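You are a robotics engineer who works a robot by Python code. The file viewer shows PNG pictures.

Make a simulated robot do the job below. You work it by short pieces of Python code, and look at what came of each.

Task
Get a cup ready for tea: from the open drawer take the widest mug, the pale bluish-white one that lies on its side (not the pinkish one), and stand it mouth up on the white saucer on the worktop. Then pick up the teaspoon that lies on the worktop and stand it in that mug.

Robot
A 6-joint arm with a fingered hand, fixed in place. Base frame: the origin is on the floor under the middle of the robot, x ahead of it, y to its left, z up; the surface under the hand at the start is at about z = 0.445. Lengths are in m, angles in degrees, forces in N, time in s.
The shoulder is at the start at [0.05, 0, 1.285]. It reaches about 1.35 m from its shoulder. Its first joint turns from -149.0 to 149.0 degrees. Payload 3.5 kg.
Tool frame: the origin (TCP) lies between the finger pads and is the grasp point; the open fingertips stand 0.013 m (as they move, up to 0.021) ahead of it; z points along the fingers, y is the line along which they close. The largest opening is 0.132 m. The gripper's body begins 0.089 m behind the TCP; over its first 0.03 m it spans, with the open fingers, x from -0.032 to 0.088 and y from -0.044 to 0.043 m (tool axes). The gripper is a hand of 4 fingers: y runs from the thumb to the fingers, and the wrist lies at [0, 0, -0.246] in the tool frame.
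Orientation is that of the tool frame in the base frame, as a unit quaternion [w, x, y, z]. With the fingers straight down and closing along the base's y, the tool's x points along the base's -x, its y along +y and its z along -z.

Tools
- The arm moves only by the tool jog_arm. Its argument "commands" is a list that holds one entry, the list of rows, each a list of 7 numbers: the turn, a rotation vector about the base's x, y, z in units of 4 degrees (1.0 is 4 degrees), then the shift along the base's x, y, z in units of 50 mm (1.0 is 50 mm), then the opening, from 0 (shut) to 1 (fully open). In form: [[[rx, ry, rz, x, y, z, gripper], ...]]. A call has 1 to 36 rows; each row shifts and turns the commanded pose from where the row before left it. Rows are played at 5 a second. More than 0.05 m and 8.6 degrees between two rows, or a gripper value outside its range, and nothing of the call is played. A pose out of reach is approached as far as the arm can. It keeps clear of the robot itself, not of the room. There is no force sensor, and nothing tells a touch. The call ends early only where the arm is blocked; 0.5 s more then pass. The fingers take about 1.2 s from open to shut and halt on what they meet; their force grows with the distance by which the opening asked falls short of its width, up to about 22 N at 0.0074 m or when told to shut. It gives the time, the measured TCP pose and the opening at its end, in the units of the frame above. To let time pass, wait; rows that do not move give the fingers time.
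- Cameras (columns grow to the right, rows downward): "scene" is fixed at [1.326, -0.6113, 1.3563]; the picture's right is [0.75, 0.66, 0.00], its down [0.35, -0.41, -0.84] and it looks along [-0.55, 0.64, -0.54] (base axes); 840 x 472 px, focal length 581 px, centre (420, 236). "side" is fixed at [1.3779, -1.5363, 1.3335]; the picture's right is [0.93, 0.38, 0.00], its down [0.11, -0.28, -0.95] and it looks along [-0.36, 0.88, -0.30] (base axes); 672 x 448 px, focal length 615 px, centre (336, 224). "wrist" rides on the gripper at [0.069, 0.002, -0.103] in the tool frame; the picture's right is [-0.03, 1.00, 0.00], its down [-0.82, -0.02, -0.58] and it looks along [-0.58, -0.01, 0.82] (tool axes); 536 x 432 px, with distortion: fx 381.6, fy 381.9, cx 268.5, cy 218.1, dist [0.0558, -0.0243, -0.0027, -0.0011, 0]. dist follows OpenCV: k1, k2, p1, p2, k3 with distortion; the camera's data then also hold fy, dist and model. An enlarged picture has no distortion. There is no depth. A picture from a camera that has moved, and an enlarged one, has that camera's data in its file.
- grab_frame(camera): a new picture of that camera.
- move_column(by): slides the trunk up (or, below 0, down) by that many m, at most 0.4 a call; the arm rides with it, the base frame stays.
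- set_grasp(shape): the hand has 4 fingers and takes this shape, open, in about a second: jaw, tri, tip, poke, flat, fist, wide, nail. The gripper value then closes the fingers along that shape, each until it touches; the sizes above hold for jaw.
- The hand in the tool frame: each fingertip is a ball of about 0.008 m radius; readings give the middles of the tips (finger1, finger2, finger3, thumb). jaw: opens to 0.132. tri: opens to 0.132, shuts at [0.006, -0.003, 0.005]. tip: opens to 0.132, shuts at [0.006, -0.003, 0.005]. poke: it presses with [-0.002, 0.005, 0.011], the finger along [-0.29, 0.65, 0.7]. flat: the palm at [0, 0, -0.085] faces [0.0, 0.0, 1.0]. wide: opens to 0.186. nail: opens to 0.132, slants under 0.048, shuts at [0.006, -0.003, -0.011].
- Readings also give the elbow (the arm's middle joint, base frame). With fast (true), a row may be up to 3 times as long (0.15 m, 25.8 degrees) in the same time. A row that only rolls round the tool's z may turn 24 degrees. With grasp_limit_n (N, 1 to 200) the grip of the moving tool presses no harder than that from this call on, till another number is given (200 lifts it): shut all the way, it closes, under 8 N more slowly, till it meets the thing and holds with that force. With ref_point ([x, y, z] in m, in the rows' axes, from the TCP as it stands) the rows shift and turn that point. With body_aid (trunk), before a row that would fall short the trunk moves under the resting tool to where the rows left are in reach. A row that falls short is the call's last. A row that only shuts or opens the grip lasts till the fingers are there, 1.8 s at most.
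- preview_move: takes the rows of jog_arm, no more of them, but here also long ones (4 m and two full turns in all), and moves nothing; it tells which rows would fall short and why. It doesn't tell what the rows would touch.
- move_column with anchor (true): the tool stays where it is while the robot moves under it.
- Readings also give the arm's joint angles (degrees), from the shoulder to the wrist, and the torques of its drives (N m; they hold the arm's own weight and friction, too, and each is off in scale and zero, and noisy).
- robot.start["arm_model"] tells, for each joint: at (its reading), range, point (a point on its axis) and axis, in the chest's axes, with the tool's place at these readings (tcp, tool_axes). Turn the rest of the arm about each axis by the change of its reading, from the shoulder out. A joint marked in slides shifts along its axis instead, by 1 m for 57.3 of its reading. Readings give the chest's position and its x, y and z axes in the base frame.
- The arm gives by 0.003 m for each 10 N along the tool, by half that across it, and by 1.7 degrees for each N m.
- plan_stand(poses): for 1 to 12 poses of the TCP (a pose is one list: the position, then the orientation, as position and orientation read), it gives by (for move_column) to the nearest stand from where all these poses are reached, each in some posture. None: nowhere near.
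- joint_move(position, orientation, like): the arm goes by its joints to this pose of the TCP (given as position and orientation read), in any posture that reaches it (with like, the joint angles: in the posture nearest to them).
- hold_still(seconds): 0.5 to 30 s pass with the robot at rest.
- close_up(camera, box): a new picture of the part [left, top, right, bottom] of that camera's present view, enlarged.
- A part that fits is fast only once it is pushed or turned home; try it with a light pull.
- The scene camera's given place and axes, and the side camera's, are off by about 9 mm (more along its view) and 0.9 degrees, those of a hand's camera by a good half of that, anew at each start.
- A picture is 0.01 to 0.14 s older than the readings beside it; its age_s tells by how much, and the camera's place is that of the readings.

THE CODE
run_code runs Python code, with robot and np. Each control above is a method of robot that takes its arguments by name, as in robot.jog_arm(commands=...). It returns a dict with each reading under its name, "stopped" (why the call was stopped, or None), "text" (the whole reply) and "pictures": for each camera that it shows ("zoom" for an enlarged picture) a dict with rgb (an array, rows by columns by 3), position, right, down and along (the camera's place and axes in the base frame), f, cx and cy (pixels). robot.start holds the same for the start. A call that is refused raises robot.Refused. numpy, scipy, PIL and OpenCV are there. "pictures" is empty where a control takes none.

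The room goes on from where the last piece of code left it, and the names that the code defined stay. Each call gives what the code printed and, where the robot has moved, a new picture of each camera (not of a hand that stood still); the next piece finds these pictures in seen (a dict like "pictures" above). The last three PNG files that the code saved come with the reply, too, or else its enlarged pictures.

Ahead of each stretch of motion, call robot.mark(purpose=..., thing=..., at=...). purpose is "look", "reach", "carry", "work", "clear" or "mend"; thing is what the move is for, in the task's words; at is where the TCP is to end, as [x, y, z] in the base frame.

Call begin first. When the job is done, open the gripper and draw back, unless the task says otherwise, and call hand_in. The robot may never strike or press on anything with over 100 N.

Request:
begin()

```text
The code runs in /workdir/runs/start0.
time_s: 0.0
position: [0.6863, -0.2069, 1.0378]
orientation: [0.0, 0.0, 1.0, 0.0]
opening: 0.1316
shape: jaw
fingertips: [[0.0179, 0.074, 0.0054], [-0.0175, 0.0742, 0.0046], [-0.0168, -0.0741, 0.0045], [0.0174, -0.074, 0.0043]]
joint angles: [18.0, 0.0, 5.4, 5.4, 0.0, -90.0, -108.0]
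joint torques: [0.05, 0.01, 0.26, -0.3, -0.02, -0.02, 0.0]
elbow: [0.5922, -0.1771, 1.2848]
trunk travel left (down, up): [-0.95, 0.02]
chest position: [0.0004, 0.0002, 1.2839]
chest axes: [[1.0, 0.0, 0.0], [0.0, 1.0, 0.0], [0.0, 0.0, 1.0]]
at 0 s; pictures: scene, wrist, side
```

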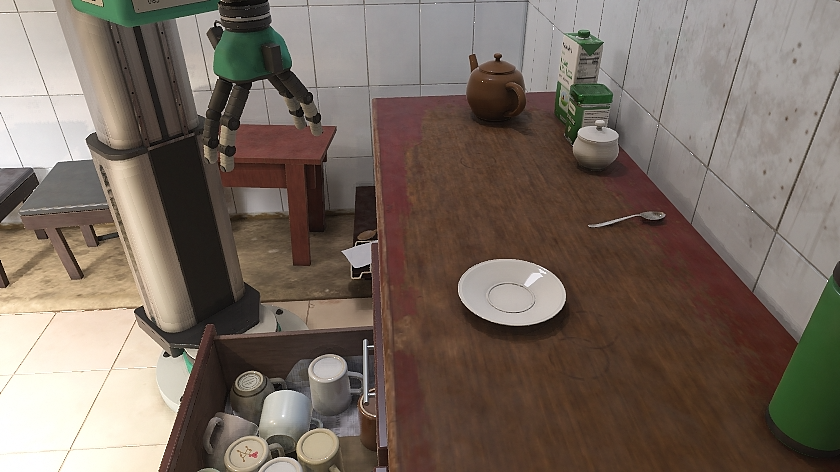

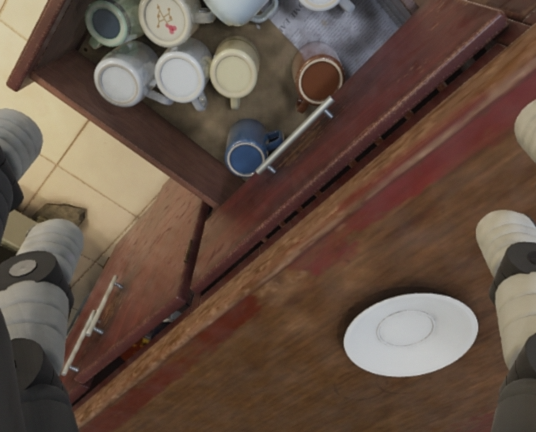

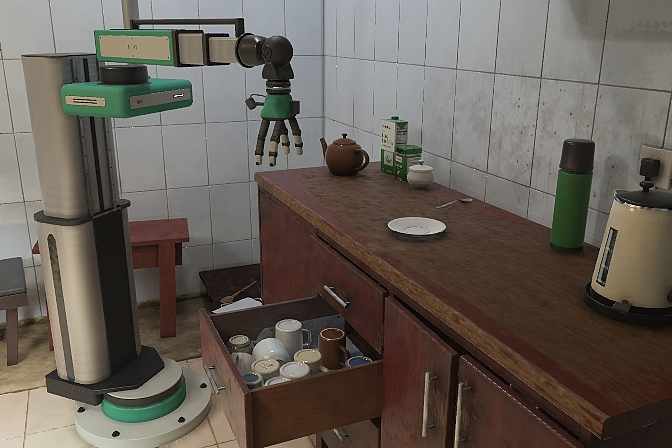

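```python
import json
s=robot.start
for k,v in s.items():
    if k not in('pictures',): print(k, v)
for c,p in s['pictures'].items():
    print(c,{k:(v if k!='rgb' else v.shape) for k,v in p.items()})
r=robot.close_up(camera='scene',box=[180,320,400,472])
r=robot.close_up(camera='side',box=[200,290,400,420])
r=robot.close_up(camera='wrist',box=[70,0,370,200])
print(r['text'])
```

```text
stopped None
text time_s: 0.0
position: [0.6863, -0.2069, 1.0378]
orientation: [0.0, 0.0, 1.0, 0.0]
opening: 0.1316
shape: jaw
fingertips: [[0.0179, 0.074, 0.0054], [-0.0175, 0.0742, 0.0046], [-0.0168, -0.0741, 0.0045], [0.0174, -0.074, 0.0043]]
joint angles: [18.0, 0.0, 5.4, 5.4, 0.0, -90.0, -108.0]
joint torques: [0.05, 0.01, 0.26, -0.3, -0.02, -0.02, 0.0]
elbow: [0.5922, -0.1771, 1.2848]
trunk travel left (down, up): [-0.95, 0.02]
chest position: [0.0004, 0.0002, 1.2839]
chest axes: [[1.0, 0.0, 0.0], [0.0, 1.0, 0.0], [0.0, 0.0, 1.0]]
time_s 0.0
position [0.6863, -0.2069, 1.0378]
orientation [0.0, 0.0, 1.0, 0.0]
opening 0.1316
shape jaw
fingertips [[0.0179, 0.074, 0.0054], [-0.0175, 0.0742, 0.0046], [-0.0168, -0.0741, 0.0045], [0.0174, -0.074, 0.0043]]
joint angles [18.0, 0.0, 5.4, 5.4, 0.0, -90.0, -108.0]
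joint torques [0.05, 0.01, 0.26, -0.3, -0.02, -0.02, 0.0]
elbow [0.5922, -0.1771, 1.2848]
trunk travel left (down, up) [-0.95, 0.02]
chest position [0.0004, 0.0002, 1.2839]
chest axes [[1.0, 0.0, 0.0], [0.0, 1.0, 0.0], [0.0, 0.0, 1.0]]
arm_model {'at': [18.02, 0.0, 5.44, 5.44, 0.0, -90.0, -108.02], 'range': [[-147.0, 147.0], [0.0, 0.0], [0.0, 18.0], [0.0, 18.0], [-164.0, 164.0], [-115.0, 115.0], [-172.0, 172.0]], 'point': [[0.05, 0.0, -0.11], [0.05, 0.0, 0.0], [0.4826, -0.1408, 0.0], [0.5919, -0.1763, 0.0], [0.5919, -0.1763, 0.0], [0.687, -0.2073, 0.0], [0.687, -0.2073, -0.065]], 'axis': [[0.0, 0.0, -1.0], [0.0, 0.0, 0.0], [0.9509, -0.3094, 0.0], [0.9509, -0.3094, 0.0], [0.9509, -0.3094, 0.0], [-0.3094, -0.9509, 0.0], [-0.0001, 0.0, -1.0]], 'slides': [False, False, True, True, False, False, False], 'tcp': [0.687, -0.2073, -0.2463], 'tool_axes': [[-1.0, 0.0001, 0.0001], [0.0001, 1.0, 0.0], [-0.0001, 0.0, -1.0]]}
scene {'position': array([ 1.326 , -0.6113,  1.3563]), 'right': array([0.7544, 0.6564, 0.    ]), 'down': array([ 0.3541, -0.4069, -0.8421]), 'along': array([-0.5528,  0.6353, -0.5394]), 'f': 580.8, 'cx': 420.0, 'cy': 236.0, 'age_s': 0.077, 'rgb': (472, 840, 3)}
wrist {'position': array([ 0.6159, -0.2051,  1.1406]), 'right': array([ 0.0251,  0.9997, -0.0016]), 'down': array([ 0.8166, -0.0196,  0.5769]), 'along': array([ 0.5768, -0.0158, -0.8168]), 'f': 381.6, 'cx': 268.5, 'cy': 218.1, 'fy': 381.9, 'dist': array([ 0.0558, -0.0243, -0.0027, -0.0011,  0.    ]), 'model': 'radial', 'age_s': 0.029, 'rgb': (432, 536, 3)}
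side {'position': array([ 1.3779, -1.5363,  1.3335]), 'right': array([0.9254, 0.3789, 0.    ]), 'down': array([ 0.1139, -0.2783, -0.9537]), 'along': array([-0.3614,  0.8826, -0.3007]), 'f': 615.4, 'cx': 336.0, 'cy': 224.0, 'age_s': 0.089, 'rgb': (448, 672, 3)}
1.81 times; it has an f, cx and cy of its own
at 0 s; pictures: 002_zoom.png, 003_zoom.png, 004_zoom.png
```

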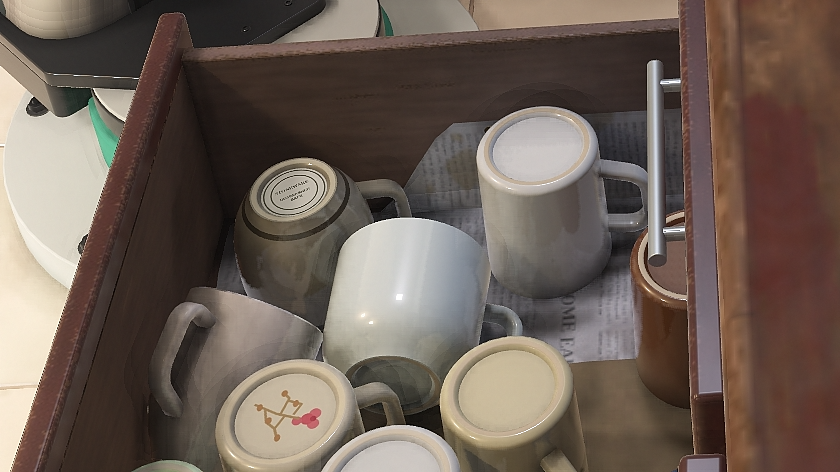

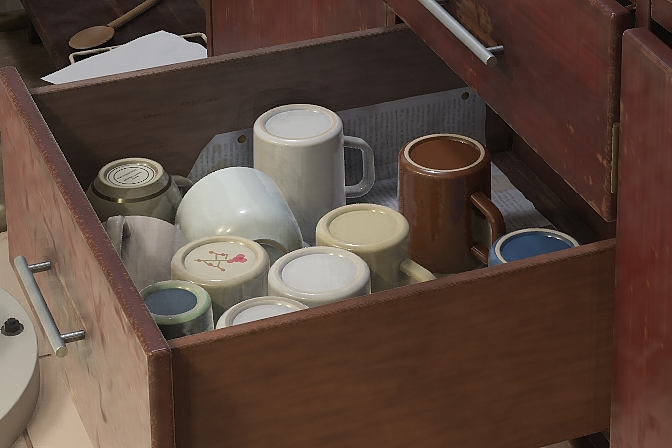

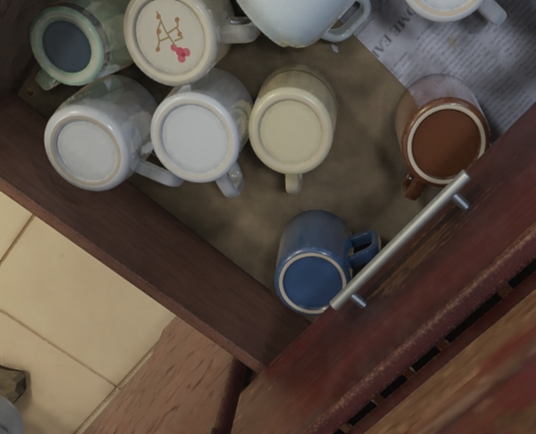

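```python
from PIL import Image
import cv2
from scipy.spatial.transform import Rotation as R
Z={}
def zoom(name,cam,box):
    r=robot.close_up(camera=cam,box=box)
    Z[name]=r['pictures']['zoom']
    Image.fromarray(Z[name]['rgb']).save(name+'.png')
    return Z[name]
def ray(p,u,v):
    if 'dist' in p and p.get('dist') is not None and np.any(np.abs(p['dist'])>0):
        K=np.array([[p['f'],0,p['cx']],[0,p.get('fy',p['f']),p['cy']],[0,0,1]])
        x,y=cv2.undistortPoints(np.array([[[u,v]]],float),K,np.array(p['dist']))[0,0]
    else:
        x=(u-p['cx'])/p['f'];y=(v-p['cy'])/p.get('fy',p['f'])
    d=np.array(p['along'])+x*np.array(p['right'])+y*np.array(p['down'])
    return np.array(p['position']),d/np.linalg.norm(d)
def proj(p,P):
    P=np.atleast_2d(P)-p['position']
    c=np.stack([P@p['right'],P@p['down'],P@p['along']],1)
    x=c[:,0]/c[:,2];y=c[:,1]/c[:,2]
    if 'dist' in p and p.get('dist') is not None:
        k1,k2,p1,p2,k3=p['dist'];r2=x*x+y*y
        f=1+k1*r2+k2*r2*r2+k3*r2**3
        x,y=x*f+2*p1*x*y+p2*(r2+2*x*x),y*f+p1*(r2+2*y*y)+2*p2*x*y
    return np.stack([p['cx']+p['f']*x,p['cy']+p.get('fy',p['f'])*y],1)
def tri(*obs):
    A=np.zeros((3,3));b=np.zeros(3);rs=[]
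    for p,u,v in obs:
        o,d=ray(p,u,v);M=np.eye(3)-np.outer(d,d);A+=M;b+=M@o;rs.append((o,M))
    X=np.linalg.solve(A,b)
    return X,[round(float(np.linalg.norm(M@(X-o))),4) for o,M in rs]
def onz(p,u,v,z):
    o,d=ray(p,u,v);return o+d*(z-o[2])/d[2]
np.set_printoptions(precision=4,suppress=True)
zoom('a_mug_scene','scene',[220,370,360,470])
zoom('a_mug_side','side',[215,315,327,390])
zoom('a_mug_wrist','wrist',[130,0,330,120])
for k in Z: print(k,{a:(b if a!='rgb' else b.shape) for a,b in Z[k].items()})
```

```text
a_mug_scene {'position': array([ 1.326 , -0.6113,  1.3563]), 'right': array([0.7544, 0.6564, 0.    ]), 'down': array([ 0.3541, -0.4069, -0.8421]), 'along': array([-0.5528,  0.6353, -0.5394]), 'f': 2741.3, 'cx': 1033.6, 'cy': -632.5, 'age_s': 0.077, 'rgb': (472, 840, 3)}
a_mug_side {'position': array([ 1.3779, -1.5363,  1.3335]), 'right': array([0.9254, 0.3789, 0.    ]), 'down': array([ 0.1139, -0.2783, -0.9537]), 'along': array([-0.3614,  0.8826, -0.3007]), 'f': 3676.2, 'cx': 724.3, 'cy': -543.6, 'age_s': 0.089, 'rgb': (448, 672, 3)}
a_mug_wrist {'position': array([ 0.6159, -0.2051,  1.1406]), 'right': array([ 0.0251,  0.9997, -0.0016]), 'down': array([ 0.8166, -0.0196,  0.5769]), 'along': array([ 0.5768, -0.0158, -0.8168]), 'f': 1033.3, 'cx': 370.2, 'cy': 582.4, 'age_s': 0.029, 'rgb': (434, 536, 3)}
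at 0 s; pictures: a_mug_scene.png, a_mug_side.png, a_mug_wrist.png
```

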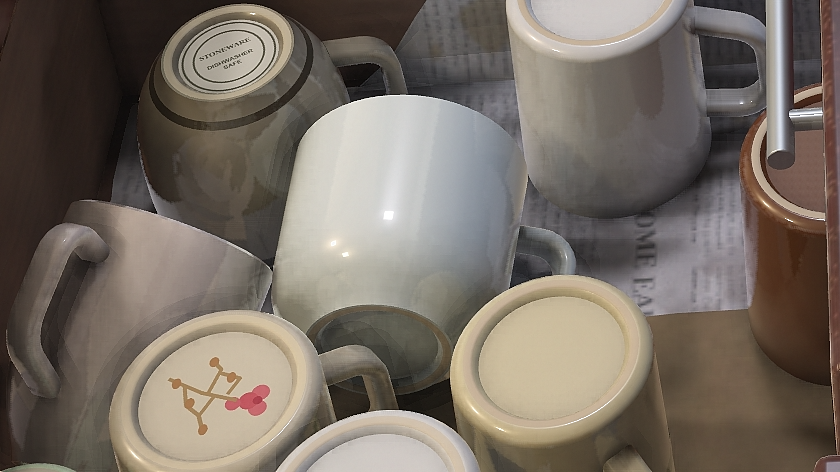

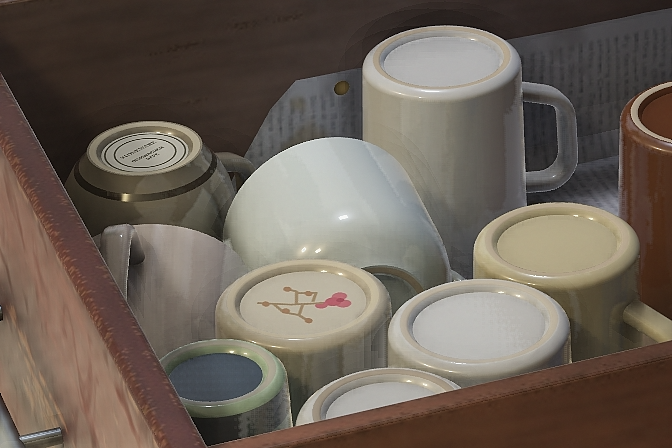

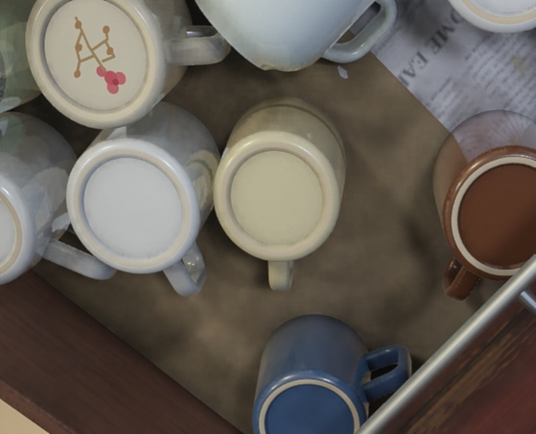

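```python
zoom('a_spoon_scene','scene',[560,180,700,258])
zoom('a_spoon_side','side',[380,180,492,255])
zoom('a_saucer_scene','scene',[440,250,590,334])
```

```text
at 0 s; pictures: a_spoon_scene.png, a_spoon_side.png, a_saucer_scene.png
```

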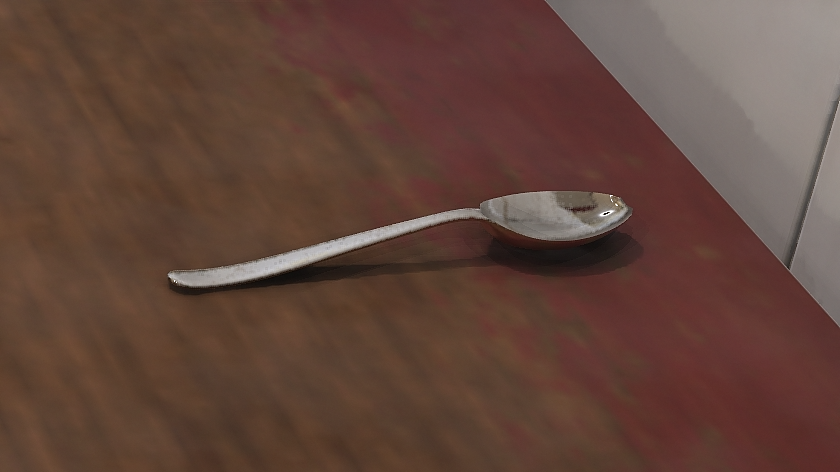

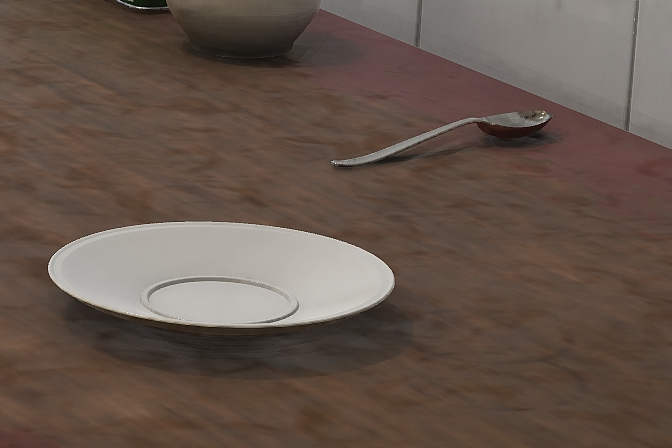

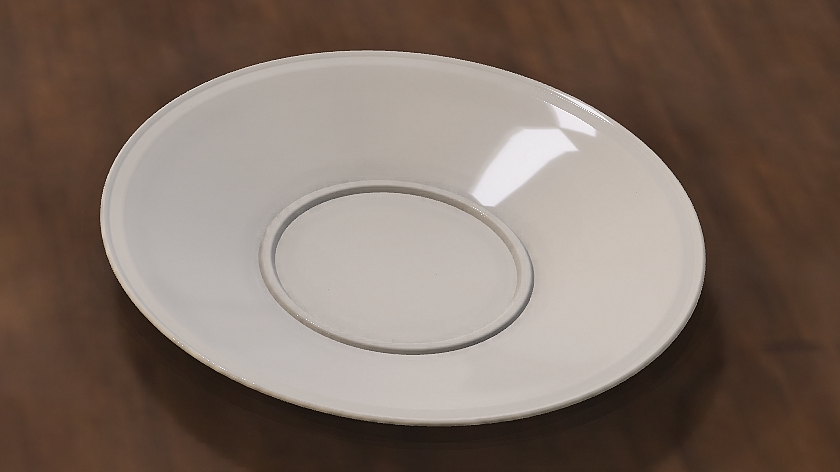

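```python
S0=robot.start['pictures']
ms,md,mw=Z['a_mug_scene'],Z['a_mug_side'],Z['a_mug_wrist']
obs={
'flower':[(ms,256,400),(md,337,300),(mw,114,81)],
'flowerbase':[(ms,215,390),(md,303,302),(mw,93,55)],
'yellow':[(ms,553,356),(md,556,243),(mw,278,195)],
'white':[(md,479,322),(mw,133,205)],
'stone':[(ms,229,55),(md,145,149)],
'well':[(Z['a_saucer_scene'],396,266),(Z['a_spoon_side'],219,299),(S0['wrist'],405,327)],
'sp_end':[(Z['a_spoon_scene'],169,276),(Z['a_spoon_side'],332,162)],
'sp_neck':[(Z['a_spoon_scene'],481,211),(Z['a_spoon_side'],478,120)],
'sp_tip':[(Z['a_spoon_scene'],632,209),(Z['a_spoon_side'],551,116)],
}
for k,o in obs.items():
    print(k,*tri(*o))
    if len(o)==3:
        print('   sc-wr',*tri(o[0],o[2]),'sd-wr',*tri(o[1],o[2]),'sc-sd',*tri(o[0],o[1]))
```

```text
flower [ 0.7146 -0.3373  0.536 ] [0.0105, 0.0029, 0.0082]
   sc-wr [ 0.7163 -0.3365  0.5395] [0.0092, 0.0092] sd-wr [ 0.7134 -0.344   0.5375] [0.0018, 0.0018] sc-sd [ 0.7061 -0.323   0.5226] [0.0028, 0.0028]
flowerbase [ 0.7021 -0.3454  0.5374] [0.0108, 0.0027, 0.0089]
   sc-wr [ 0.7035 -0.3445  0.542 ] [0.0096, 0.0096] sd-wr [ 0.7011 -0.3524  0.5384] [0.0025, 0.0025] sc-sd [ 0.6931 -0.3305  0.5234] [0.002, 0.002]
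yellow [ 0.777  -0.2552  0.5323] [0.0099, 0.0022, 0.008]
   sc-wr [ 0.7781 -0.2548  0.5339] [0.0089, 0.0089] sd-wr [ 0.7754 -0.2615  0.5338] [0.002, 0.002] sc-sd [ 0.7701 -0.2405  0.5204] [0.0027, 0.0027]
white [ 0.7776 -0.3429  0.5406] [0.0027, 0.0027]
stone [ 0.5564 -0.23    0.5174] [0.0026, 0.0026]
well [ 0.9971 -0.0461  0.8378] [0.0063, 0.0031, 0.0041]
   sc-wr [ 0.9991 -0.0455  0.8381] [0.005, 0.005] sd-wr [ 0.995  -0.0503  0.8375] [0.0002, 0.0002] sc-sd [ 0.9908 -0.0281  0.8295] [0.0016, 0.0016]
sp_end [0.9769 0.2399 0.8205] [0.0009, 0.0009]
sp_neck [1.0339 0.3243 0.8272] [0.001, 0.001]
sp_tip [1.0652 0.3631 0.8228] [0.0011, 0.0011]
at 0 s; pictures: none, as the robot has not moved
```

```python
zoom('a_hand_scene','scene',[170,50,360,180])
zoom('a_hand_side','side',[225,95,337,175])
def TR(r):
    q=r['orientation'];return np.array(r['position']),R.from_quat([q[1],q[2],q[3],q[0]]).as_matrix()
p0,R0=TR(robot.start)
tips0=p0+np.array(robot.start['fingertips'])@R0.T
print(tips0)
print(proj(Z['a_hand_scene'],tips0));print(proj(Z['a_hand_side'],tips0))
zoom('a_wrist_full','wrist',[0,0,536,432])
```

```text
[[ 0.6684 -0.1329  1.0324]
 [ 0.7038 -0.1327  1.0332]
 [ 0.7031 -0.281   1.0333]
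 [ 0.6689 -0.2809  1.0335]]
[[526.9076 287.7915]
 [584.7111 308.6351]
 [250.0669 435.1065]
 [195.9407 406.4054]]
[[372.6885 321.9869]
 [442.4229 325.7551]
 [288.3194 388.032 ]
 [216.4458 381.1317]]
at 0 s; pictures: a_hand_scene.png, a_hand_side.png, a_wrist_full.png
```

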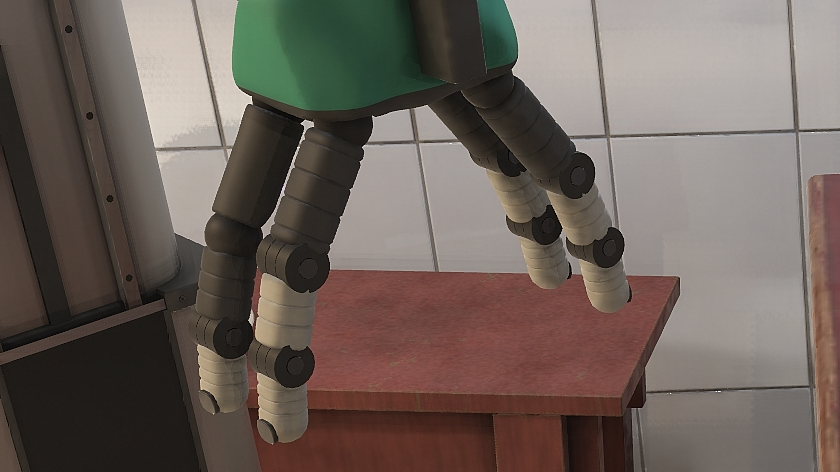

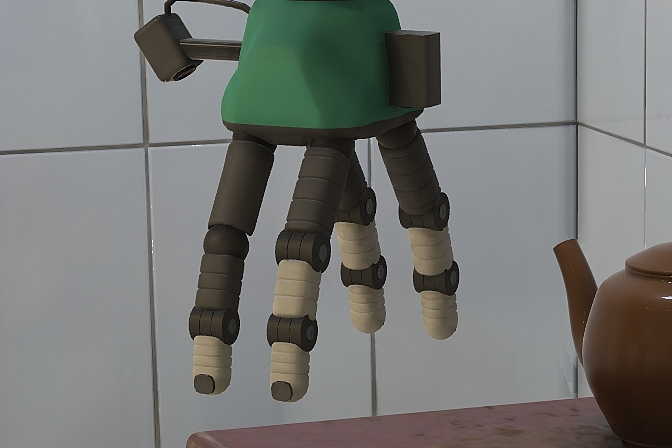

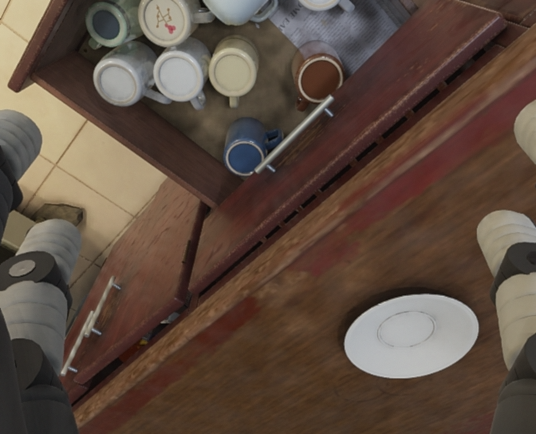

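```python
zoom('b_scene','scene',[340,320,410,420])
zoom('b_side','side',[190,270,400,448])
zoom('b_wrist','wrist',[220,80,360,190])
```

```text
at 0 s; pictures: b_scene.png, b_side.png, b_wrist.png
```

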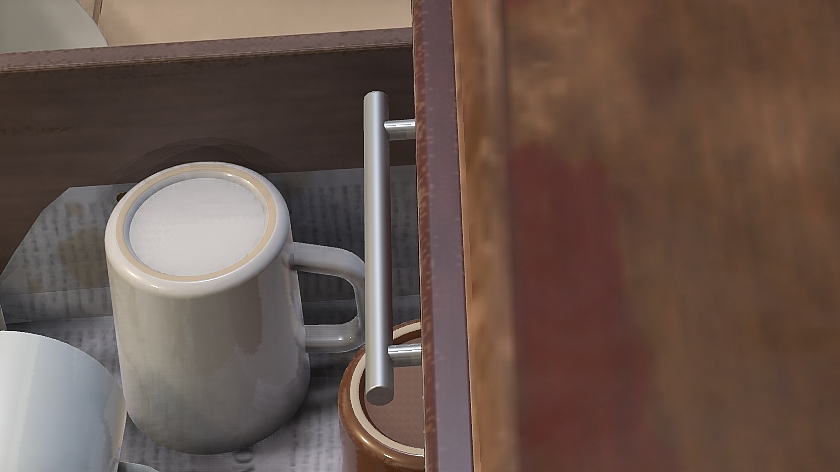

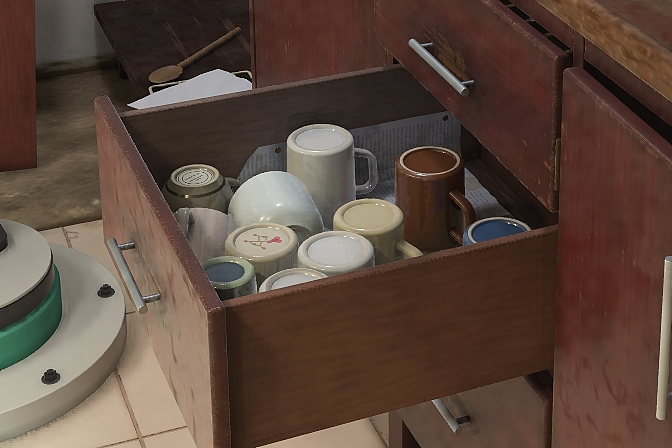

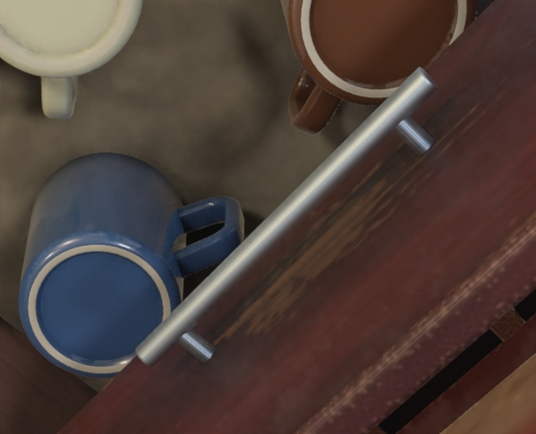

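```python
from scipy.optimize import least_squares
def camname(p):
    if np.linalg.norm(p['position']-S0['scene']['position'])<1e-3: return 'scene'
    if np.linalg.norm(p['position']-S0['side']['position'])<1e-3: return 'side'
    return 'wrist'
CAL={k:np.zeros(6) for k in('scene','side','wrist')}
def cal(p,C=None):
    C=CAL if C is None else C
    c=C[camname(p)]
    M=np.stack([p['right'],p['down'],p['along']],1)
    U,_,Vt=np.linalg.svd(M);M=U@Vt
    q=dict(p);q['position']=p['position']+M@c[:3]
    M=M@R.from_rotvec(c[3:]).as_matrix()
    q['right'],q['down'],q['along']=M.T
    return q
def bundle(obs,known,verbose=True):
    names=list(obs);X0=[tri(*obs[k])[0] for k in names]
    cams=['scene','side','wrist']
    sig={'scene':[.005,.005,.008]+[np.radians(.55)]*3,'side':[.005,.005,.008]+[np.radians(.55)]*3,'wrist':[.003,.003,.004]+[np.radians(.35)]*3}
    def res(x,pr=False):
        C={c:x[6*i:6*i+6] for i,c in enumerate(cams)}
        out=[]
        for c in cams: out+=list(C[c]/sig[c])
        items=[(k,x[18+3*j:21+3*j],obs[k]) for j,k in enumerate(names)]+[('known',X,[o]) for X,o in known]
        for k,X,oo in items:
            es=[]
            for p,u,v in oo:
                q=cal(p,C);e=(proj(q,X)[0]-[u,v])/q['f']*np.linalg.norm(X-q['position'])
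                out+=list(e/0.001);es.append(np.round(e*1000,1).tolist())
            if pr: print(k,X,es)
        return np.array(out)
    s=least_squares(res,np.concatenate([np.zeros(18)]+X0),loss='soft_l1',f_scale=2)
    for i,c in enumerate(cams):
        CAL[c]=s.x[6*i:6*i+6];print(c,CAL[c][:3],np.degrees(CAL[c][3:]))
    if verbose: res(s.x,True)
    return {k:s.x[18+3*j:21+3*j] for j,k in enumerate(names)}
bs,bd,bw=Z['b_scene'],Z['b_side'],Z['b_wrist']
obs.update({
'h_far':[(bs,376,97),(bd,412,43),(bw,426,76)],
'h_near':[(bs,379,396),(bd,465,92),(bw,144,356)],
'tall':[(bs,197,222),(md,441,58)],
'blue':[(bd,497,230),(bw,99,309)],
})
hs,hd=Z['a_hand_scene'],Z['a_hand_side']
known=[(tips0[0],(hs,548,268)),(tips0[1],(hs,609,291)),(tips0[2],(hs,283,418)),(tips0[3],(hs,223,391)),
(tips0[0],(hd,368,316)),(tips0[1],(hd,439,321)),(tips0[2],(hd,289,383)),(tips0[3],(hd,212,376))]
PT=bundle(obs,known)
```

```text
scene [-0.0042  0.0031 -0.0039] [-0.4133 -0.3756  0.4807]
side [ 0.0002 -0.0003 -0.0014] [-0.1103  0.0433  0.0412]
wrist [-0.0014  0.0007  0.0079] [-0.2153 -0.1178  0.1782]
flower [ 0.7178 -0.3459  0.5361] [[-0.1, -0.2], [0.4, 0.2], [-0.2, -0.2]]
flowerbase [ 0.7052 -0.3539  0.5375] [[-0.2, 0.6], [-0.4, -0.5], [0.5, 0.1]]
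yellow [ 0.7799 -0.2644  0.5326] [[0.1, -0.8], [-0.1, 0.7], [-0.2, 0.3]]
white [ 0.7815 -0.345   0.5396] [[-1.0, 0.1], [0.5, 0.7]]
stone [ 0.5717 -0.2556  0.5315] [[-0.3, -0.3], [0.3, 0.3]]
well [ 0.9981 -0.055   0.8357] [[0.2, -0.7], [-0.1, 0.6], [-0.2, 0.1]]
sp_end [0.9884 0.1947 0.8307] [[0.0, 0.0], [-0.0, -0.0]]
sp_neck [1.0448 0.2715 0.8386] [[0.1, 0.1], [-0.1, -0.1]]
sp_tip [1.0755 0.3066 0.835 ] [[0.2, 0.1], [-0.2, -0.1]]
h_far [ 0.7742 -0.1355  0.6725] [[0.1, 0.8], [-0.1, -0.7], [0.1, -0.2]]
h_near [ 0.8719 -0.2297  0.6728] [[0.2, -0.2], [0.0, 0.1], [-0.2, -0.1]]
tall [ 0.6634 -0.1399  0.5406] [[-0.1, -0.1], [0.1, 0.1]]
blue [ 0.9175 -0.2554  0.5425] [[0.9, -0.4], [-0.5, -0.8]]
known [ 0.6684 -0.1329  1.0324] [[0.8, 1.0]]
known [ 0.7038 -0.1327  1.0332] [[-0.4, -0.2]]
known [ 0.7031 -0.281   1.0333] [[-1.6, 0.2]]
known [ 0.6689 -0.2809  1.0335] [[0.5, -0.1]]
known [ 0.6684 -0.1329  1.0324] [[0.8, 0.2]]
known [ 0.7038 -0.1327  1.0332] [[0.2, -0.4]]
known [ 0.7031 -0.281   1.0333] [[-1.5, -0.1]]
known [ 0.6689 -0.2809  1.0335] [[0.7, -0.1]]
at 0 s; pictures: none, as the robot has not moved
```

```python
def circ(c,a,r,n=180):
    a=a/np.linalg.norm(a);u=np.cross(a,[0.01,0.02,1] if abs(a[2])<.9 else [1,0,0]);u/=np.linalg.norm(u);v=np.cross(a,u)
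    t=np.linspace(0,2*np.pi,n);return c+r*(np.outer(np.cos(t),u)+np.outer(np.sin(t),v))
def dpoly(P,pt):
    A=P[:-1];B=P[1:];d=B-A;t=np.clip(((pt-A)*d).sum(1)/((d*d).sum(1)+1e-12),0,1)
    return np.min(np.linalg.norm(A+d*t[:,None]-pt,axis=1))
def axv(az,el): return np.array([np.cos(az)*np.cos(el),np.sin(az)*np.cos(el),np.sin(el)])
def raydist(p,u,v,c,a):
    o,d=ray(p,u,v);n=np.cross(d,a);return abs((o-c)@n)/np.linalg.norm(n)
def show(p,curves,name,scale=1):
    im=p['rgb'].copy()
    if scale!=1: im=cv2.resize(im,None,fx=scale,fy=scale,interpolation=cv2.INTER_CUBIC)
    q=cal(p)
    for i,C in enumerate(curves):
        uv=(proj(q,C)+.5)*scale-.5
        col=[(255,0,0),(0,255,0),(0,128,255),(255,255,0),(255,0,255),(0,255,255)][i%6]
        if len(uv)==1: cv2.circle(im,tuple(int(x) for x in uv[0]),3,col,-1)
        else: cv2.polylines(im,[np.round(uv*8).astype(np.int32)],False,col,1,cv2.LINE_AA,3)
    Image.fromarray(im).save(name+'.png')
rim=[(ms,pt) for pt in [(300,143),(320,119),(360,100),(400,95),(450,103),(490,122),(518,148)]]+[(md,pt) for pt in [(224,232),(232,202),(260,168),(300,143),(335,137),(370,144),(390,156)]]
foot=[(ms,pt) for pt in [(306,336),(330,314),(380,305),(425,318),(450,345),(440,379),(405,393)]]+[(md,pt) for pt in [(365,268),(385,265),(410,274),(424,288)]]+[(mw,(262,68)),(mw,(300,69))]
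sil=[(ms,(291,180)),(ms,(279,235)),(ms,(522,210)),(ms,(514,262)),(md,(412,185)),(md,(432,222)),(mw,(350,17)),(mw,(200,10))]
def res(x):
    c=x[:3];a=axv(x[3],x[4]);H,Rm,rf=x[5:8];o=[]
    for p,pt in rim: q=cal(p);o.append(dpoly(proj(q,circ(c+a*H,a,Rm)),np.array(pt))/q['f']*np.linalg.norm(c-q['position']))
    for p,pt in foot: q=cal(p);o.append(dpoly(proj(q,circ(c,a,rf)),np.array(pt))/q['f']*np.linalg.norm(c-q['position']))
    for p,pt in sil: o.append(raydist(cal(p),*pt,c,a)-Rm)
    return np.array(o)*1000
s=least_squares(res,[0.70,-0.28,0.49,np.radians(150),0,0.09,0.048,0.028],x_scale=[.01]*3+[.1,.1]+[.01]*3,loss='soft_l1')
x=s.x;print(x[:3],np.degrees(x[3:5]),x[5:]);print(res(x).round(1))
c=x[:3];a=axv(x[3],x[4]);H,Rm,rf=x[5:8]
cur=[circ(c,a,rf),circ(c+a*H,a,Rm),circ(c+a*.025,a,Rm)]
show(ms,cur,'f1');show(md,cur,'f2');show(mw,cur,'f3')
```

```text
[ 0.7006 -0.2872  0.4893] [133.5333   3.3481] [0.0825 0.0447 0.028 ]
[  0.1   0.    0.3   0.3   0.3   0.7   0.2   0.1   0.2   0.4   0.4   0.2
   0.1   0.1   0.    0.    0.2   0.6   1.7   0.    0.2   0.2   0.6   0.3
   0.4   0.1  19.7   0.1   0.3   1.    0.5   0.3  -0.1  -1.9 -26.9]
at 0 s; pictures: f1.png, f2.png, f3.png
```

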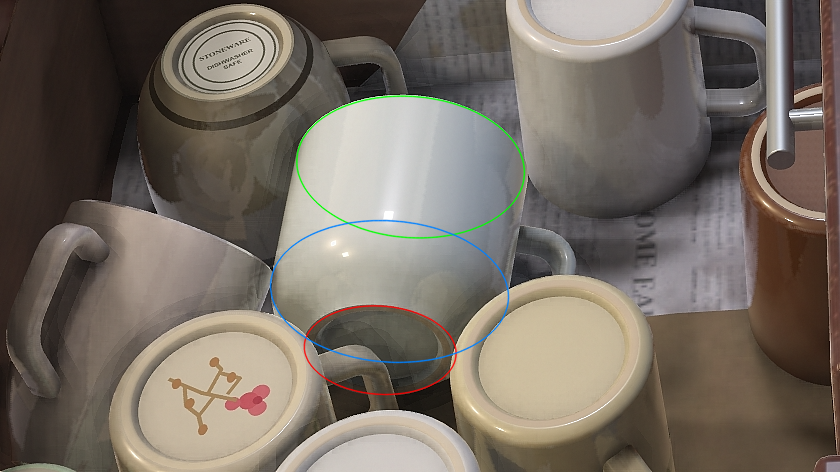

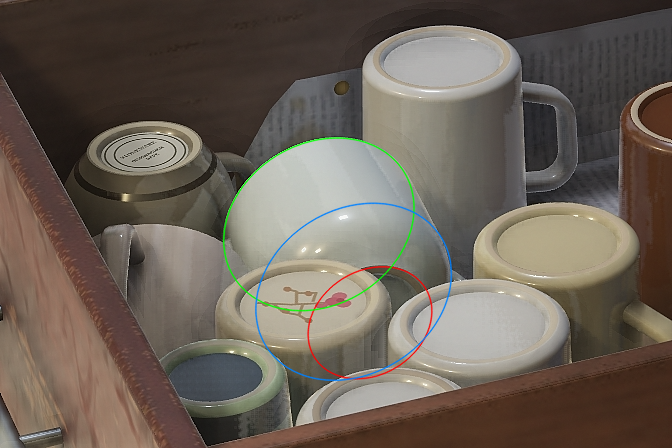

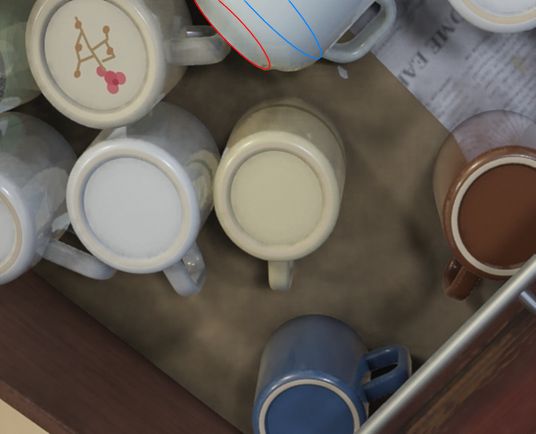

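```python
MC=x[:3].copy();MA=axv(x[3],x[4]);MH,MR,MF=x[5:8]
zoom('c_side','side',[50,0,320,180])
zoom('c_scene','scene',[60,0,340,158])
zoom('c_scene2','scene',[150,310,390,445])
```

```text
at 0 s; pictures: c_side.png, c_scene.png, c_scene2.png
```

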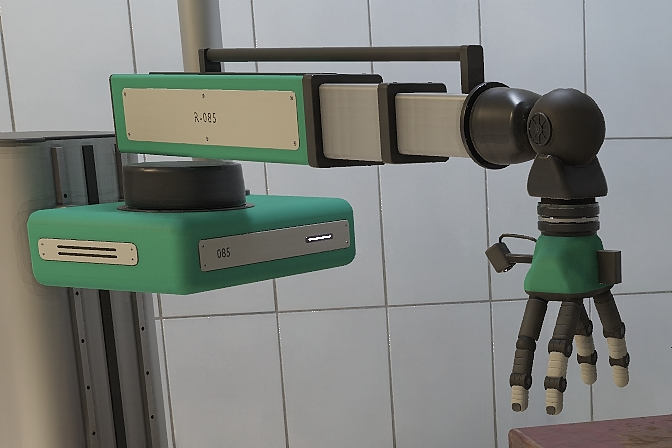

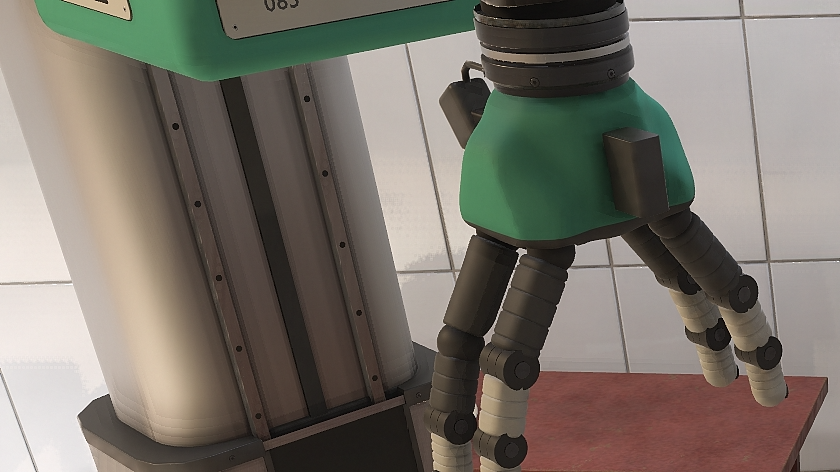

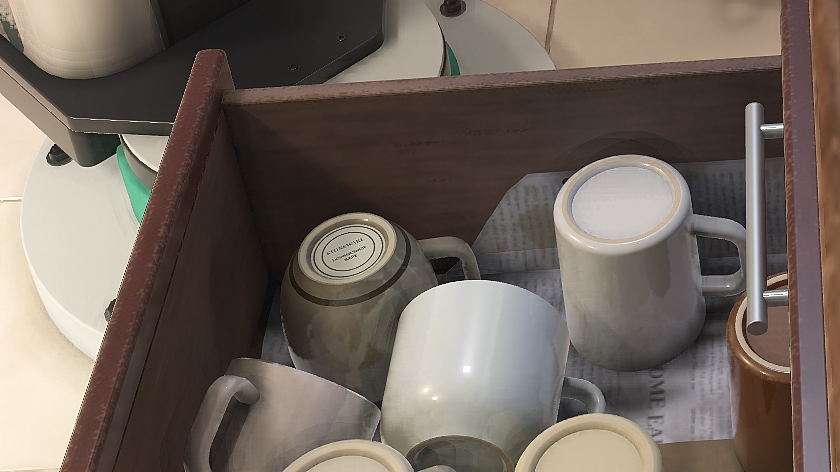

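```python
def T(*o): return tri(*[(cal(p),u,v) for p,u,v in o])
ah=np.array([MA[0],MA[1],0]);ah/=np.linalg.norm(ah);nh=np.array([ah[1],-ah[0],0])
def st(X): X=np.array(X);return np.array([(X-MC)@ah,(X-MC)@nh,X[2]])
cs,cd,c2=Z['c_scene'],Z['c_side'],Z['c_scene2']
X,e=T((c2,223,101),(bd,122,117));print('wall inner top corner',X,e,st(X));zw=X[2]
X,e=T((c2,198,52),(bd,95,98));print('front corner',X,e,st(X))
for pt in [(500,83),(778,66)]: print('wall',st(onz(cal(c2),*pt,zw)))
for pt in [(225,303),(556,227)]: print('near wall',st(onz(cal(bd),*pt,zw)))
X,e=T((cs,208,80),(cd,188,294));print('chest corner',X,e)
for nm,o in {'box top near':((cs,633,142),(hd,430,37)),'box bottom near':((cs,641,219),(hd,426,108)),'box top far':((cs,658,135),(hd,440,33)),'cam':((cs,441,94),(hd,134,36))}.items():
    X,e=T(*o);print(nm,R0.T@(X-p0),e)
# plane y = p0y for outline
def onplane(p,u,v,P,n):
    o,d=ray(cal(p),u,v);return o+d*((P-o)@n)/(d@n)
for pt in [(134,36),(165,82),(203,62),(172,12),(164,3),(440,104),(440,33),(222,118)]:
    print(pt,R0.T@(onplane(hd,*pt,p0,np.array([0,1,0]))-p0))
for pt in [(605,125),(530,125),(607,195),(528,195),(567,88),(490,168),(490,82),(310,165),(465,45)]:
    print(pt,R0.T@(onplane(cd,*pt,p0,np.array([0.31,.95,0]))-p0))
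X,e=T((ms,78,200),(md,105,228));print('pink rim top',st(X),e)
for k in ('flowerbase','yellow','stone','tall','h_far','h_near'): print(k,st(PT[k]))
```

```text
wall inner top corner [ 0.4867 -0.2632  0.5913] [0.0022, 0.0022] [ 0.1647 -0.1385  0.5913]
front corner [ 0.4487 -0.2542  0.6011] [0.0001, 0.0001] [ 0.1974 -0.1598  0.6011]
wall [0.1736 0.0089 0.5913]
wall [0.1791 0.1616 0.5913]
near wall [-0.23   -0.1207  0.5913]
near wall [-0.2185  0.1978  0.5913]
chest corner [ 0.1428 -0.1163  1.0893] [0.0005, 0.0005]
box top near [-0.0543 -0.0067 -0.1335] [0.0006, 0.0006]
box bottom near [-0.0521 -0.0069 -0.1033] [0.0, 0.0]
box top far [-0.0527  0.0064 -0.1335] [0.0003, 0.0003]
cam [ 0.0914 -0.0021 -0.1281] [0.0013, 0.0013]
(134, 36) [ 0.0923 -0.     -0.1266]
(165, 82) [ 0.0777 -0.     -0.1073]
(203, 62) [ 0.0584 -0.     -0.1168]
(172, 12) [ 0.0728 -0.     -0.1377]
(164, 3) [ 0.0765 -0.     -0.1414]
(440, 104) [-0.0553 -0.     -0.1042]
(440, 33) [-0.0559  0.     -0.134 ]
(222, 118) [ 0.05  -0.    -0.093]
(605, 125) [-0.0496 -0.0162 -0.2495]
(530, 125) [ 0.0453  0.0148 -0.2475]
(607, 195) [-0.0503 -0.0164 -0.1869]
(528, 195) [ 0.0513  0.0167 -0.1817]
(567, 88) [-0.0038 -0.0013 -0.2817]
(490, 168) [ 0.1021  0.0333 -0.2053]
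(490, 82) [ 0.097   0.0316 -0.2866]
(310, 165) [ 0.385   0.1256 -0.1974]
(465, 45) [ 0.1294  0.0422 -0.3211]
pink rim top [ 0.0299 -0.1082  0.543 ] [0.001, 0.001]
flowerbase [-0.0515 -0.0426  0.5375]
yellow [-0.0381  0.0732  0.5326]
stone [ 0.1117 -0.0717  0.5315]
tall [0.1323 0.0745 0.5406]
h_far [0.0592 0.1579 0.6725]
h_near [-0.0763  0.1638  0.6728]
at 0 s; pictures: none, as the robot has not moved
```

```python
def quat(M):
    q=R.from_matrix(M).as_quat();return [float(q[3]),float(q[0]),float(q[1]),float(q[2])]
def frame(xv,zv):
    zv=np.array(zv,float);zv/=np.linalg.norm(zv);xv=np.array(xv,float);xv=xv-zv*(xv@zv);xv/=np.linalg.norm(xv)
    return np.stack([xv,np.cross(zv,xv),zv],1)
UP=np.array([0,0,1.])
def row(pa,Ra,pb,Rb,g):
    return [*(np.degrees(R.from_matrix(Rb@Ra.T).as_rotvec())/4),*((pb-pa)/0.05),g]
th=np.radians(6)
Rg=frame(ah,-UP*np.cos(th)-ah*np.sin(th))
pg=MC+MA*0.055
ppre=pg-Rg[:,2]*0.15
print(pg,ppre)
r=robot.preview_move(commands=[[[float(v) for v in row(p0,R0,ppre,Rg,0.8)]]]);print(r['text'])
r=robot.preview_move(commands=[[[0,0,0,0,0,-1,1]]*8]);print(r['text'])
print(robot.plan_stand(poses=[list(map(float,ppre))+quat(Rg)])['text'])
print(robot.plan_stand(poses=[list(map(float,ppre))+quat(Rg),list(map(float,pg))+quat(Rg)])['text'])
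```

```text
[ 0.6628 -0.2474  0.4925] [ 0.652  -0.236   0.6417]
would fall short: row 1 (row 1: the arm can't take that pose from this posture; short by 0.398 m and 47.0 degrees; no clear posture reaches the last pose from here; with body_aid the robot looks for a place from which the rows are in reach)
fingertips at the last pose, as now bent (base frame): [[0.694, -0.173, 0.635], [0.719, -0.199, 0.639], [0.612, -0.301, 0.639], [0.587, -0.275, 0.635]]
would fall short: row 1, 2, 3, 4, 5, 6, 7, 8 (row 1: the arm can't take that pose from this posture; short by 0.05 m and 0.0 degrees; the last pose is in reach with the trunk moved by -0.4 m; with body_aid the robot looks for a place from which the rows are in reach)
fingertips at the last pose, as now bent (base frame): [[0.669, -0.133, 0.633], [0.705, -0.133, 0.633], [0.705, -0.281, 0.633], [0.669, -0.281, 0.633]]
by: None
by: None
at 0 s; pictures: scene, wrist, side
```

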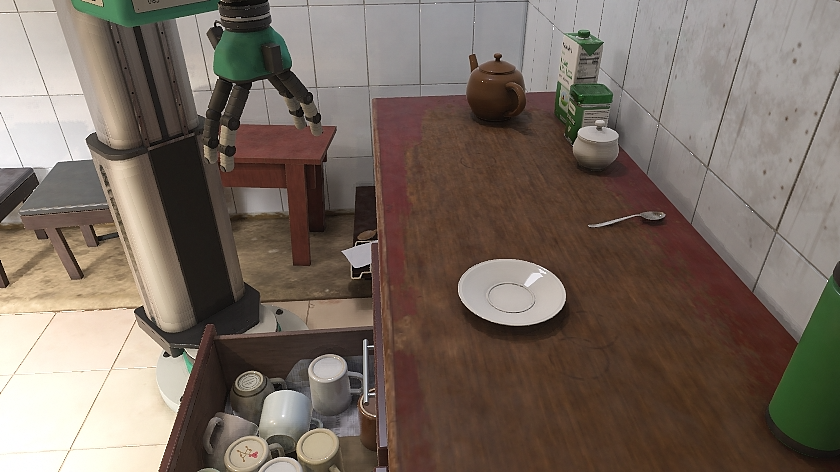

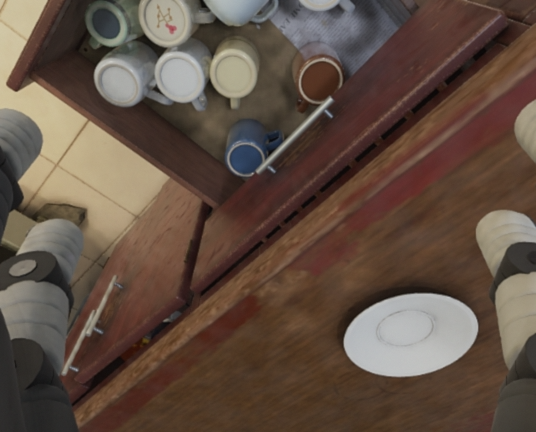

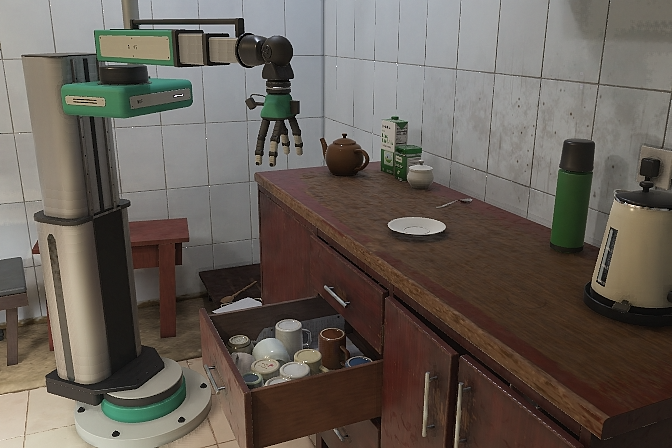

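```python
def pv(rows,**k):
    try:
        r=robot.preview_move(commands=[[[float(v) for v in w] for w in rows]],**k);print('  ',r['text'].split('\n')[0][:420]);return r
    except robot.Refused as e: print('refused',e)
print('small z');pv([[0,0,0,0,0,-.1,1]]*20)
print('small z up');pv([[0,0,0,0,0,.1,1]]*10)
print('xy');pv([[0,0,0,-.1,-.1,0,1]]*10)
print('yaw');pv([[0,0,-1,0,0,0,1]]*12)
print('yaw+');pv([[0,0,1,0,0,0,1]]*20)
print('pitch');pv([[0,-1,0,0,0,0,1]]*20)
print('pitch wrist');pv([[0,-1,0,0,0,0,1]]*20,ref_point=[0,0,0.246])
print('roll');pv([[1,0,0,0,0,0,1]]*10)
for z in (0.6417,0.6517,0.6377):
    print(z,robot.plan_stand(poses=[[0.652,-0.236,z]+quat(Rg)])['text'],robot.plan_stand(poses=[[0.652,-0.236,z]+quat(R0)])['text'])
print(robot.plan_stand(poses=[[0.652,-0.236,1.0378]+quat(Rg)])['text'])
```

```text
small z
   would fall short: row 1, 2, 3, 4, 5, 6, 7, 8, 9, 10, 11, 12, 13, 14, 15, 16, 17, 18, 19, 20 (row 1: the arm can't take that pose from this posture; short by 0.005 m and 0.0 degrees; the last pose is in reach with the trunk moved by -0.1 m; with body_aid the robot looks for a place from which the rows are in reach)
small z up
   would fall short: row 1, 2, 3, 4, 5, 6, 7, 8, 9, 10 (row 1: the arm can't take that pose from this posture; short by 0.005 m and 0.0 degrees; no clear posture reaches the last pose from here; with body_aid the robot looks for a place from which the rows are in reach)
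xy
   every row is in reach
yaw
   every row is in reach
yaw+
   would fall short: row 17, 18, 19, 20 (row 17: joint 6 at its end (1 is at the shoulder); short by 0.001 m and 3.0 degrees; another posture of the arm reaches the last pose; with body_aid the robot looks for a place from which the rows are in reach)
pitch
   would fall short: row 3, 8, 9, 10, 11, 12, 13, 14, 15, 16, 17, 18, 19, 20 (row 3: the arm can't take that pose from this posture; short by 0.002 m and 4.0 degrees; no clear posture reaches the last pose from here; with body_aid the robot looks for a place from which the rows are in reach)
pitch wrist
   every row is in reach
roll
   would fall short: row 3, 8, 9, 10 (row 3: the arm can't take that pose from this posture; short by 0.002 m and 4.0 degrees; no clear posture reaches the last pose from here; with body_aid the robot looks for a place from which the rows are in reach)
0.6417 by: None by: None
0.6517 by: None by: None
0.6377 by: None by: -0.4
by: None
at 0 s; pictures: scene, wrist, side
```

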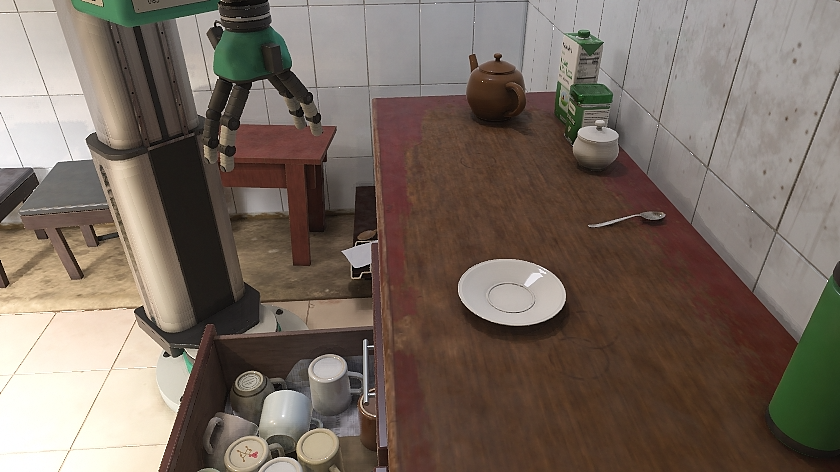

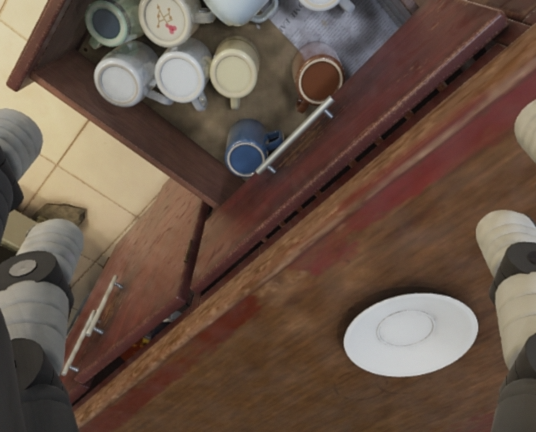

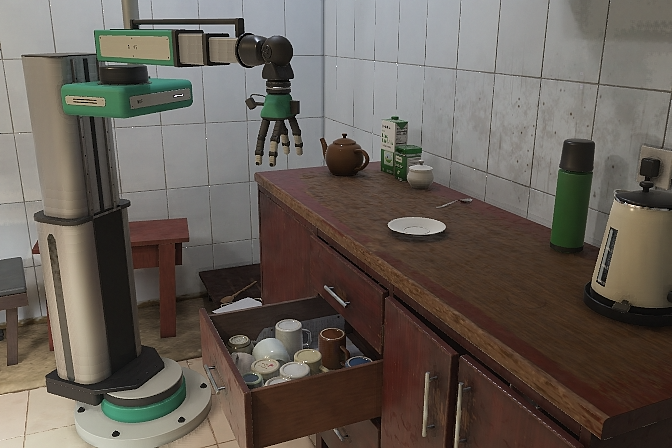

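```python
from scipy.spatial.transform import Slerp
LW=0.2461
class St: pass
C=St();C.p=p0.copy();C.R=R0.copy();C.g=1.0;C.last=robot.start
def wristof(p,M): return p-LW*M[:,2]
def brief(r):
    C.last=r
    p,M=TR(r)
    print('t',r['time_s'],'stopped',r['stopped'],'p',p,'err',(p-C.p).round(4),'rot',np.degrees(R.from_matrix(M@C.R.T).as_rotvec()).round(2),'open',r['opening'],'q',r['joint angles'],'chest',r['chest position'][2])
def mkrows(poses,gs):
    rows=[];p,M=C.p,C.R
    for (pb,Mb),g in zip(poses,gs):
        rows.append([float(v) for v in row(p,M,pb,Mb,g)]);p,M=pb,Mb
    return rows
def ease(n):
    t=np.arange(1,n+1)/n;return 0.5-0.5*np.cos(np.pi*t)
def seg(xy,M1,n,g1=None):
    # TCP ends over xy with orientation M1; wrist height stays
    W0=wristof(C.p,C.R);W1=wristof(np.array([xy[0],xy[1],0]),M1);W1[2]=W0[2]
    sl=Slerp([0,1],R.from_matrix(np.stack([C.R,M1])))
    g1=C.g if g1 is None else g1
    poses=[];gs=[]
    for u in ease(n):
        M=sl(min(u,1)).as_matrix();poses.append((W0+(W1-W0)*u+LW*M[:,2],M));gs.append(C.g+(g1-C.g)*u)
    return poses,gs
def play(poses,gs,**k):
    rows=mkrows(poses,gs)
    r=robot.jog_arm(commands=[rows],**k)
    C.p,C.R=poses[-1][0].copy(),poses[-1][1].copy();C.g=gs[-1];brief(r)
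    if r['stopped'] or 'short' in r['text']: print(r['text'])
    return r
def col(by):
    r=robot.move_column(by=float(by));C.p=C.p+[0,0,by];brief(r);return r
pg=MC+MA*0.053
po,gs=seg(pg[:2],Rg,10,0.8)
pv(mkrows(po,gs))
robot.mark(purpose='reach',thing='pale bluish-white mug',at=[float(v) for v in pg])
play(po,gs)
r=col(-0.39)
```

```text
every row is in reach
t 2.5 stopped None p [ 0.664  -0.2494  1.0388] err [-0.0001 -0.0006 -0.0003] rot [-0.03  0.02 -0.04] open 0.1033 q [21.1, 0.0, 4.6, 4.6, -2.7, -84.6, -64.4] chest 1.2839
t 7.3 stopped None p [ 0.6641 -0.2488  0.6491] err [-0.  0. -0.] rot [-0.03  0.02 -0.04] open 0.1034 q [21.1, 0.0, 4.6, 4.6, -2.7, -84.6, -64.4] chest 0.8935
at 7 s; pictures: scene, wrist, side
```

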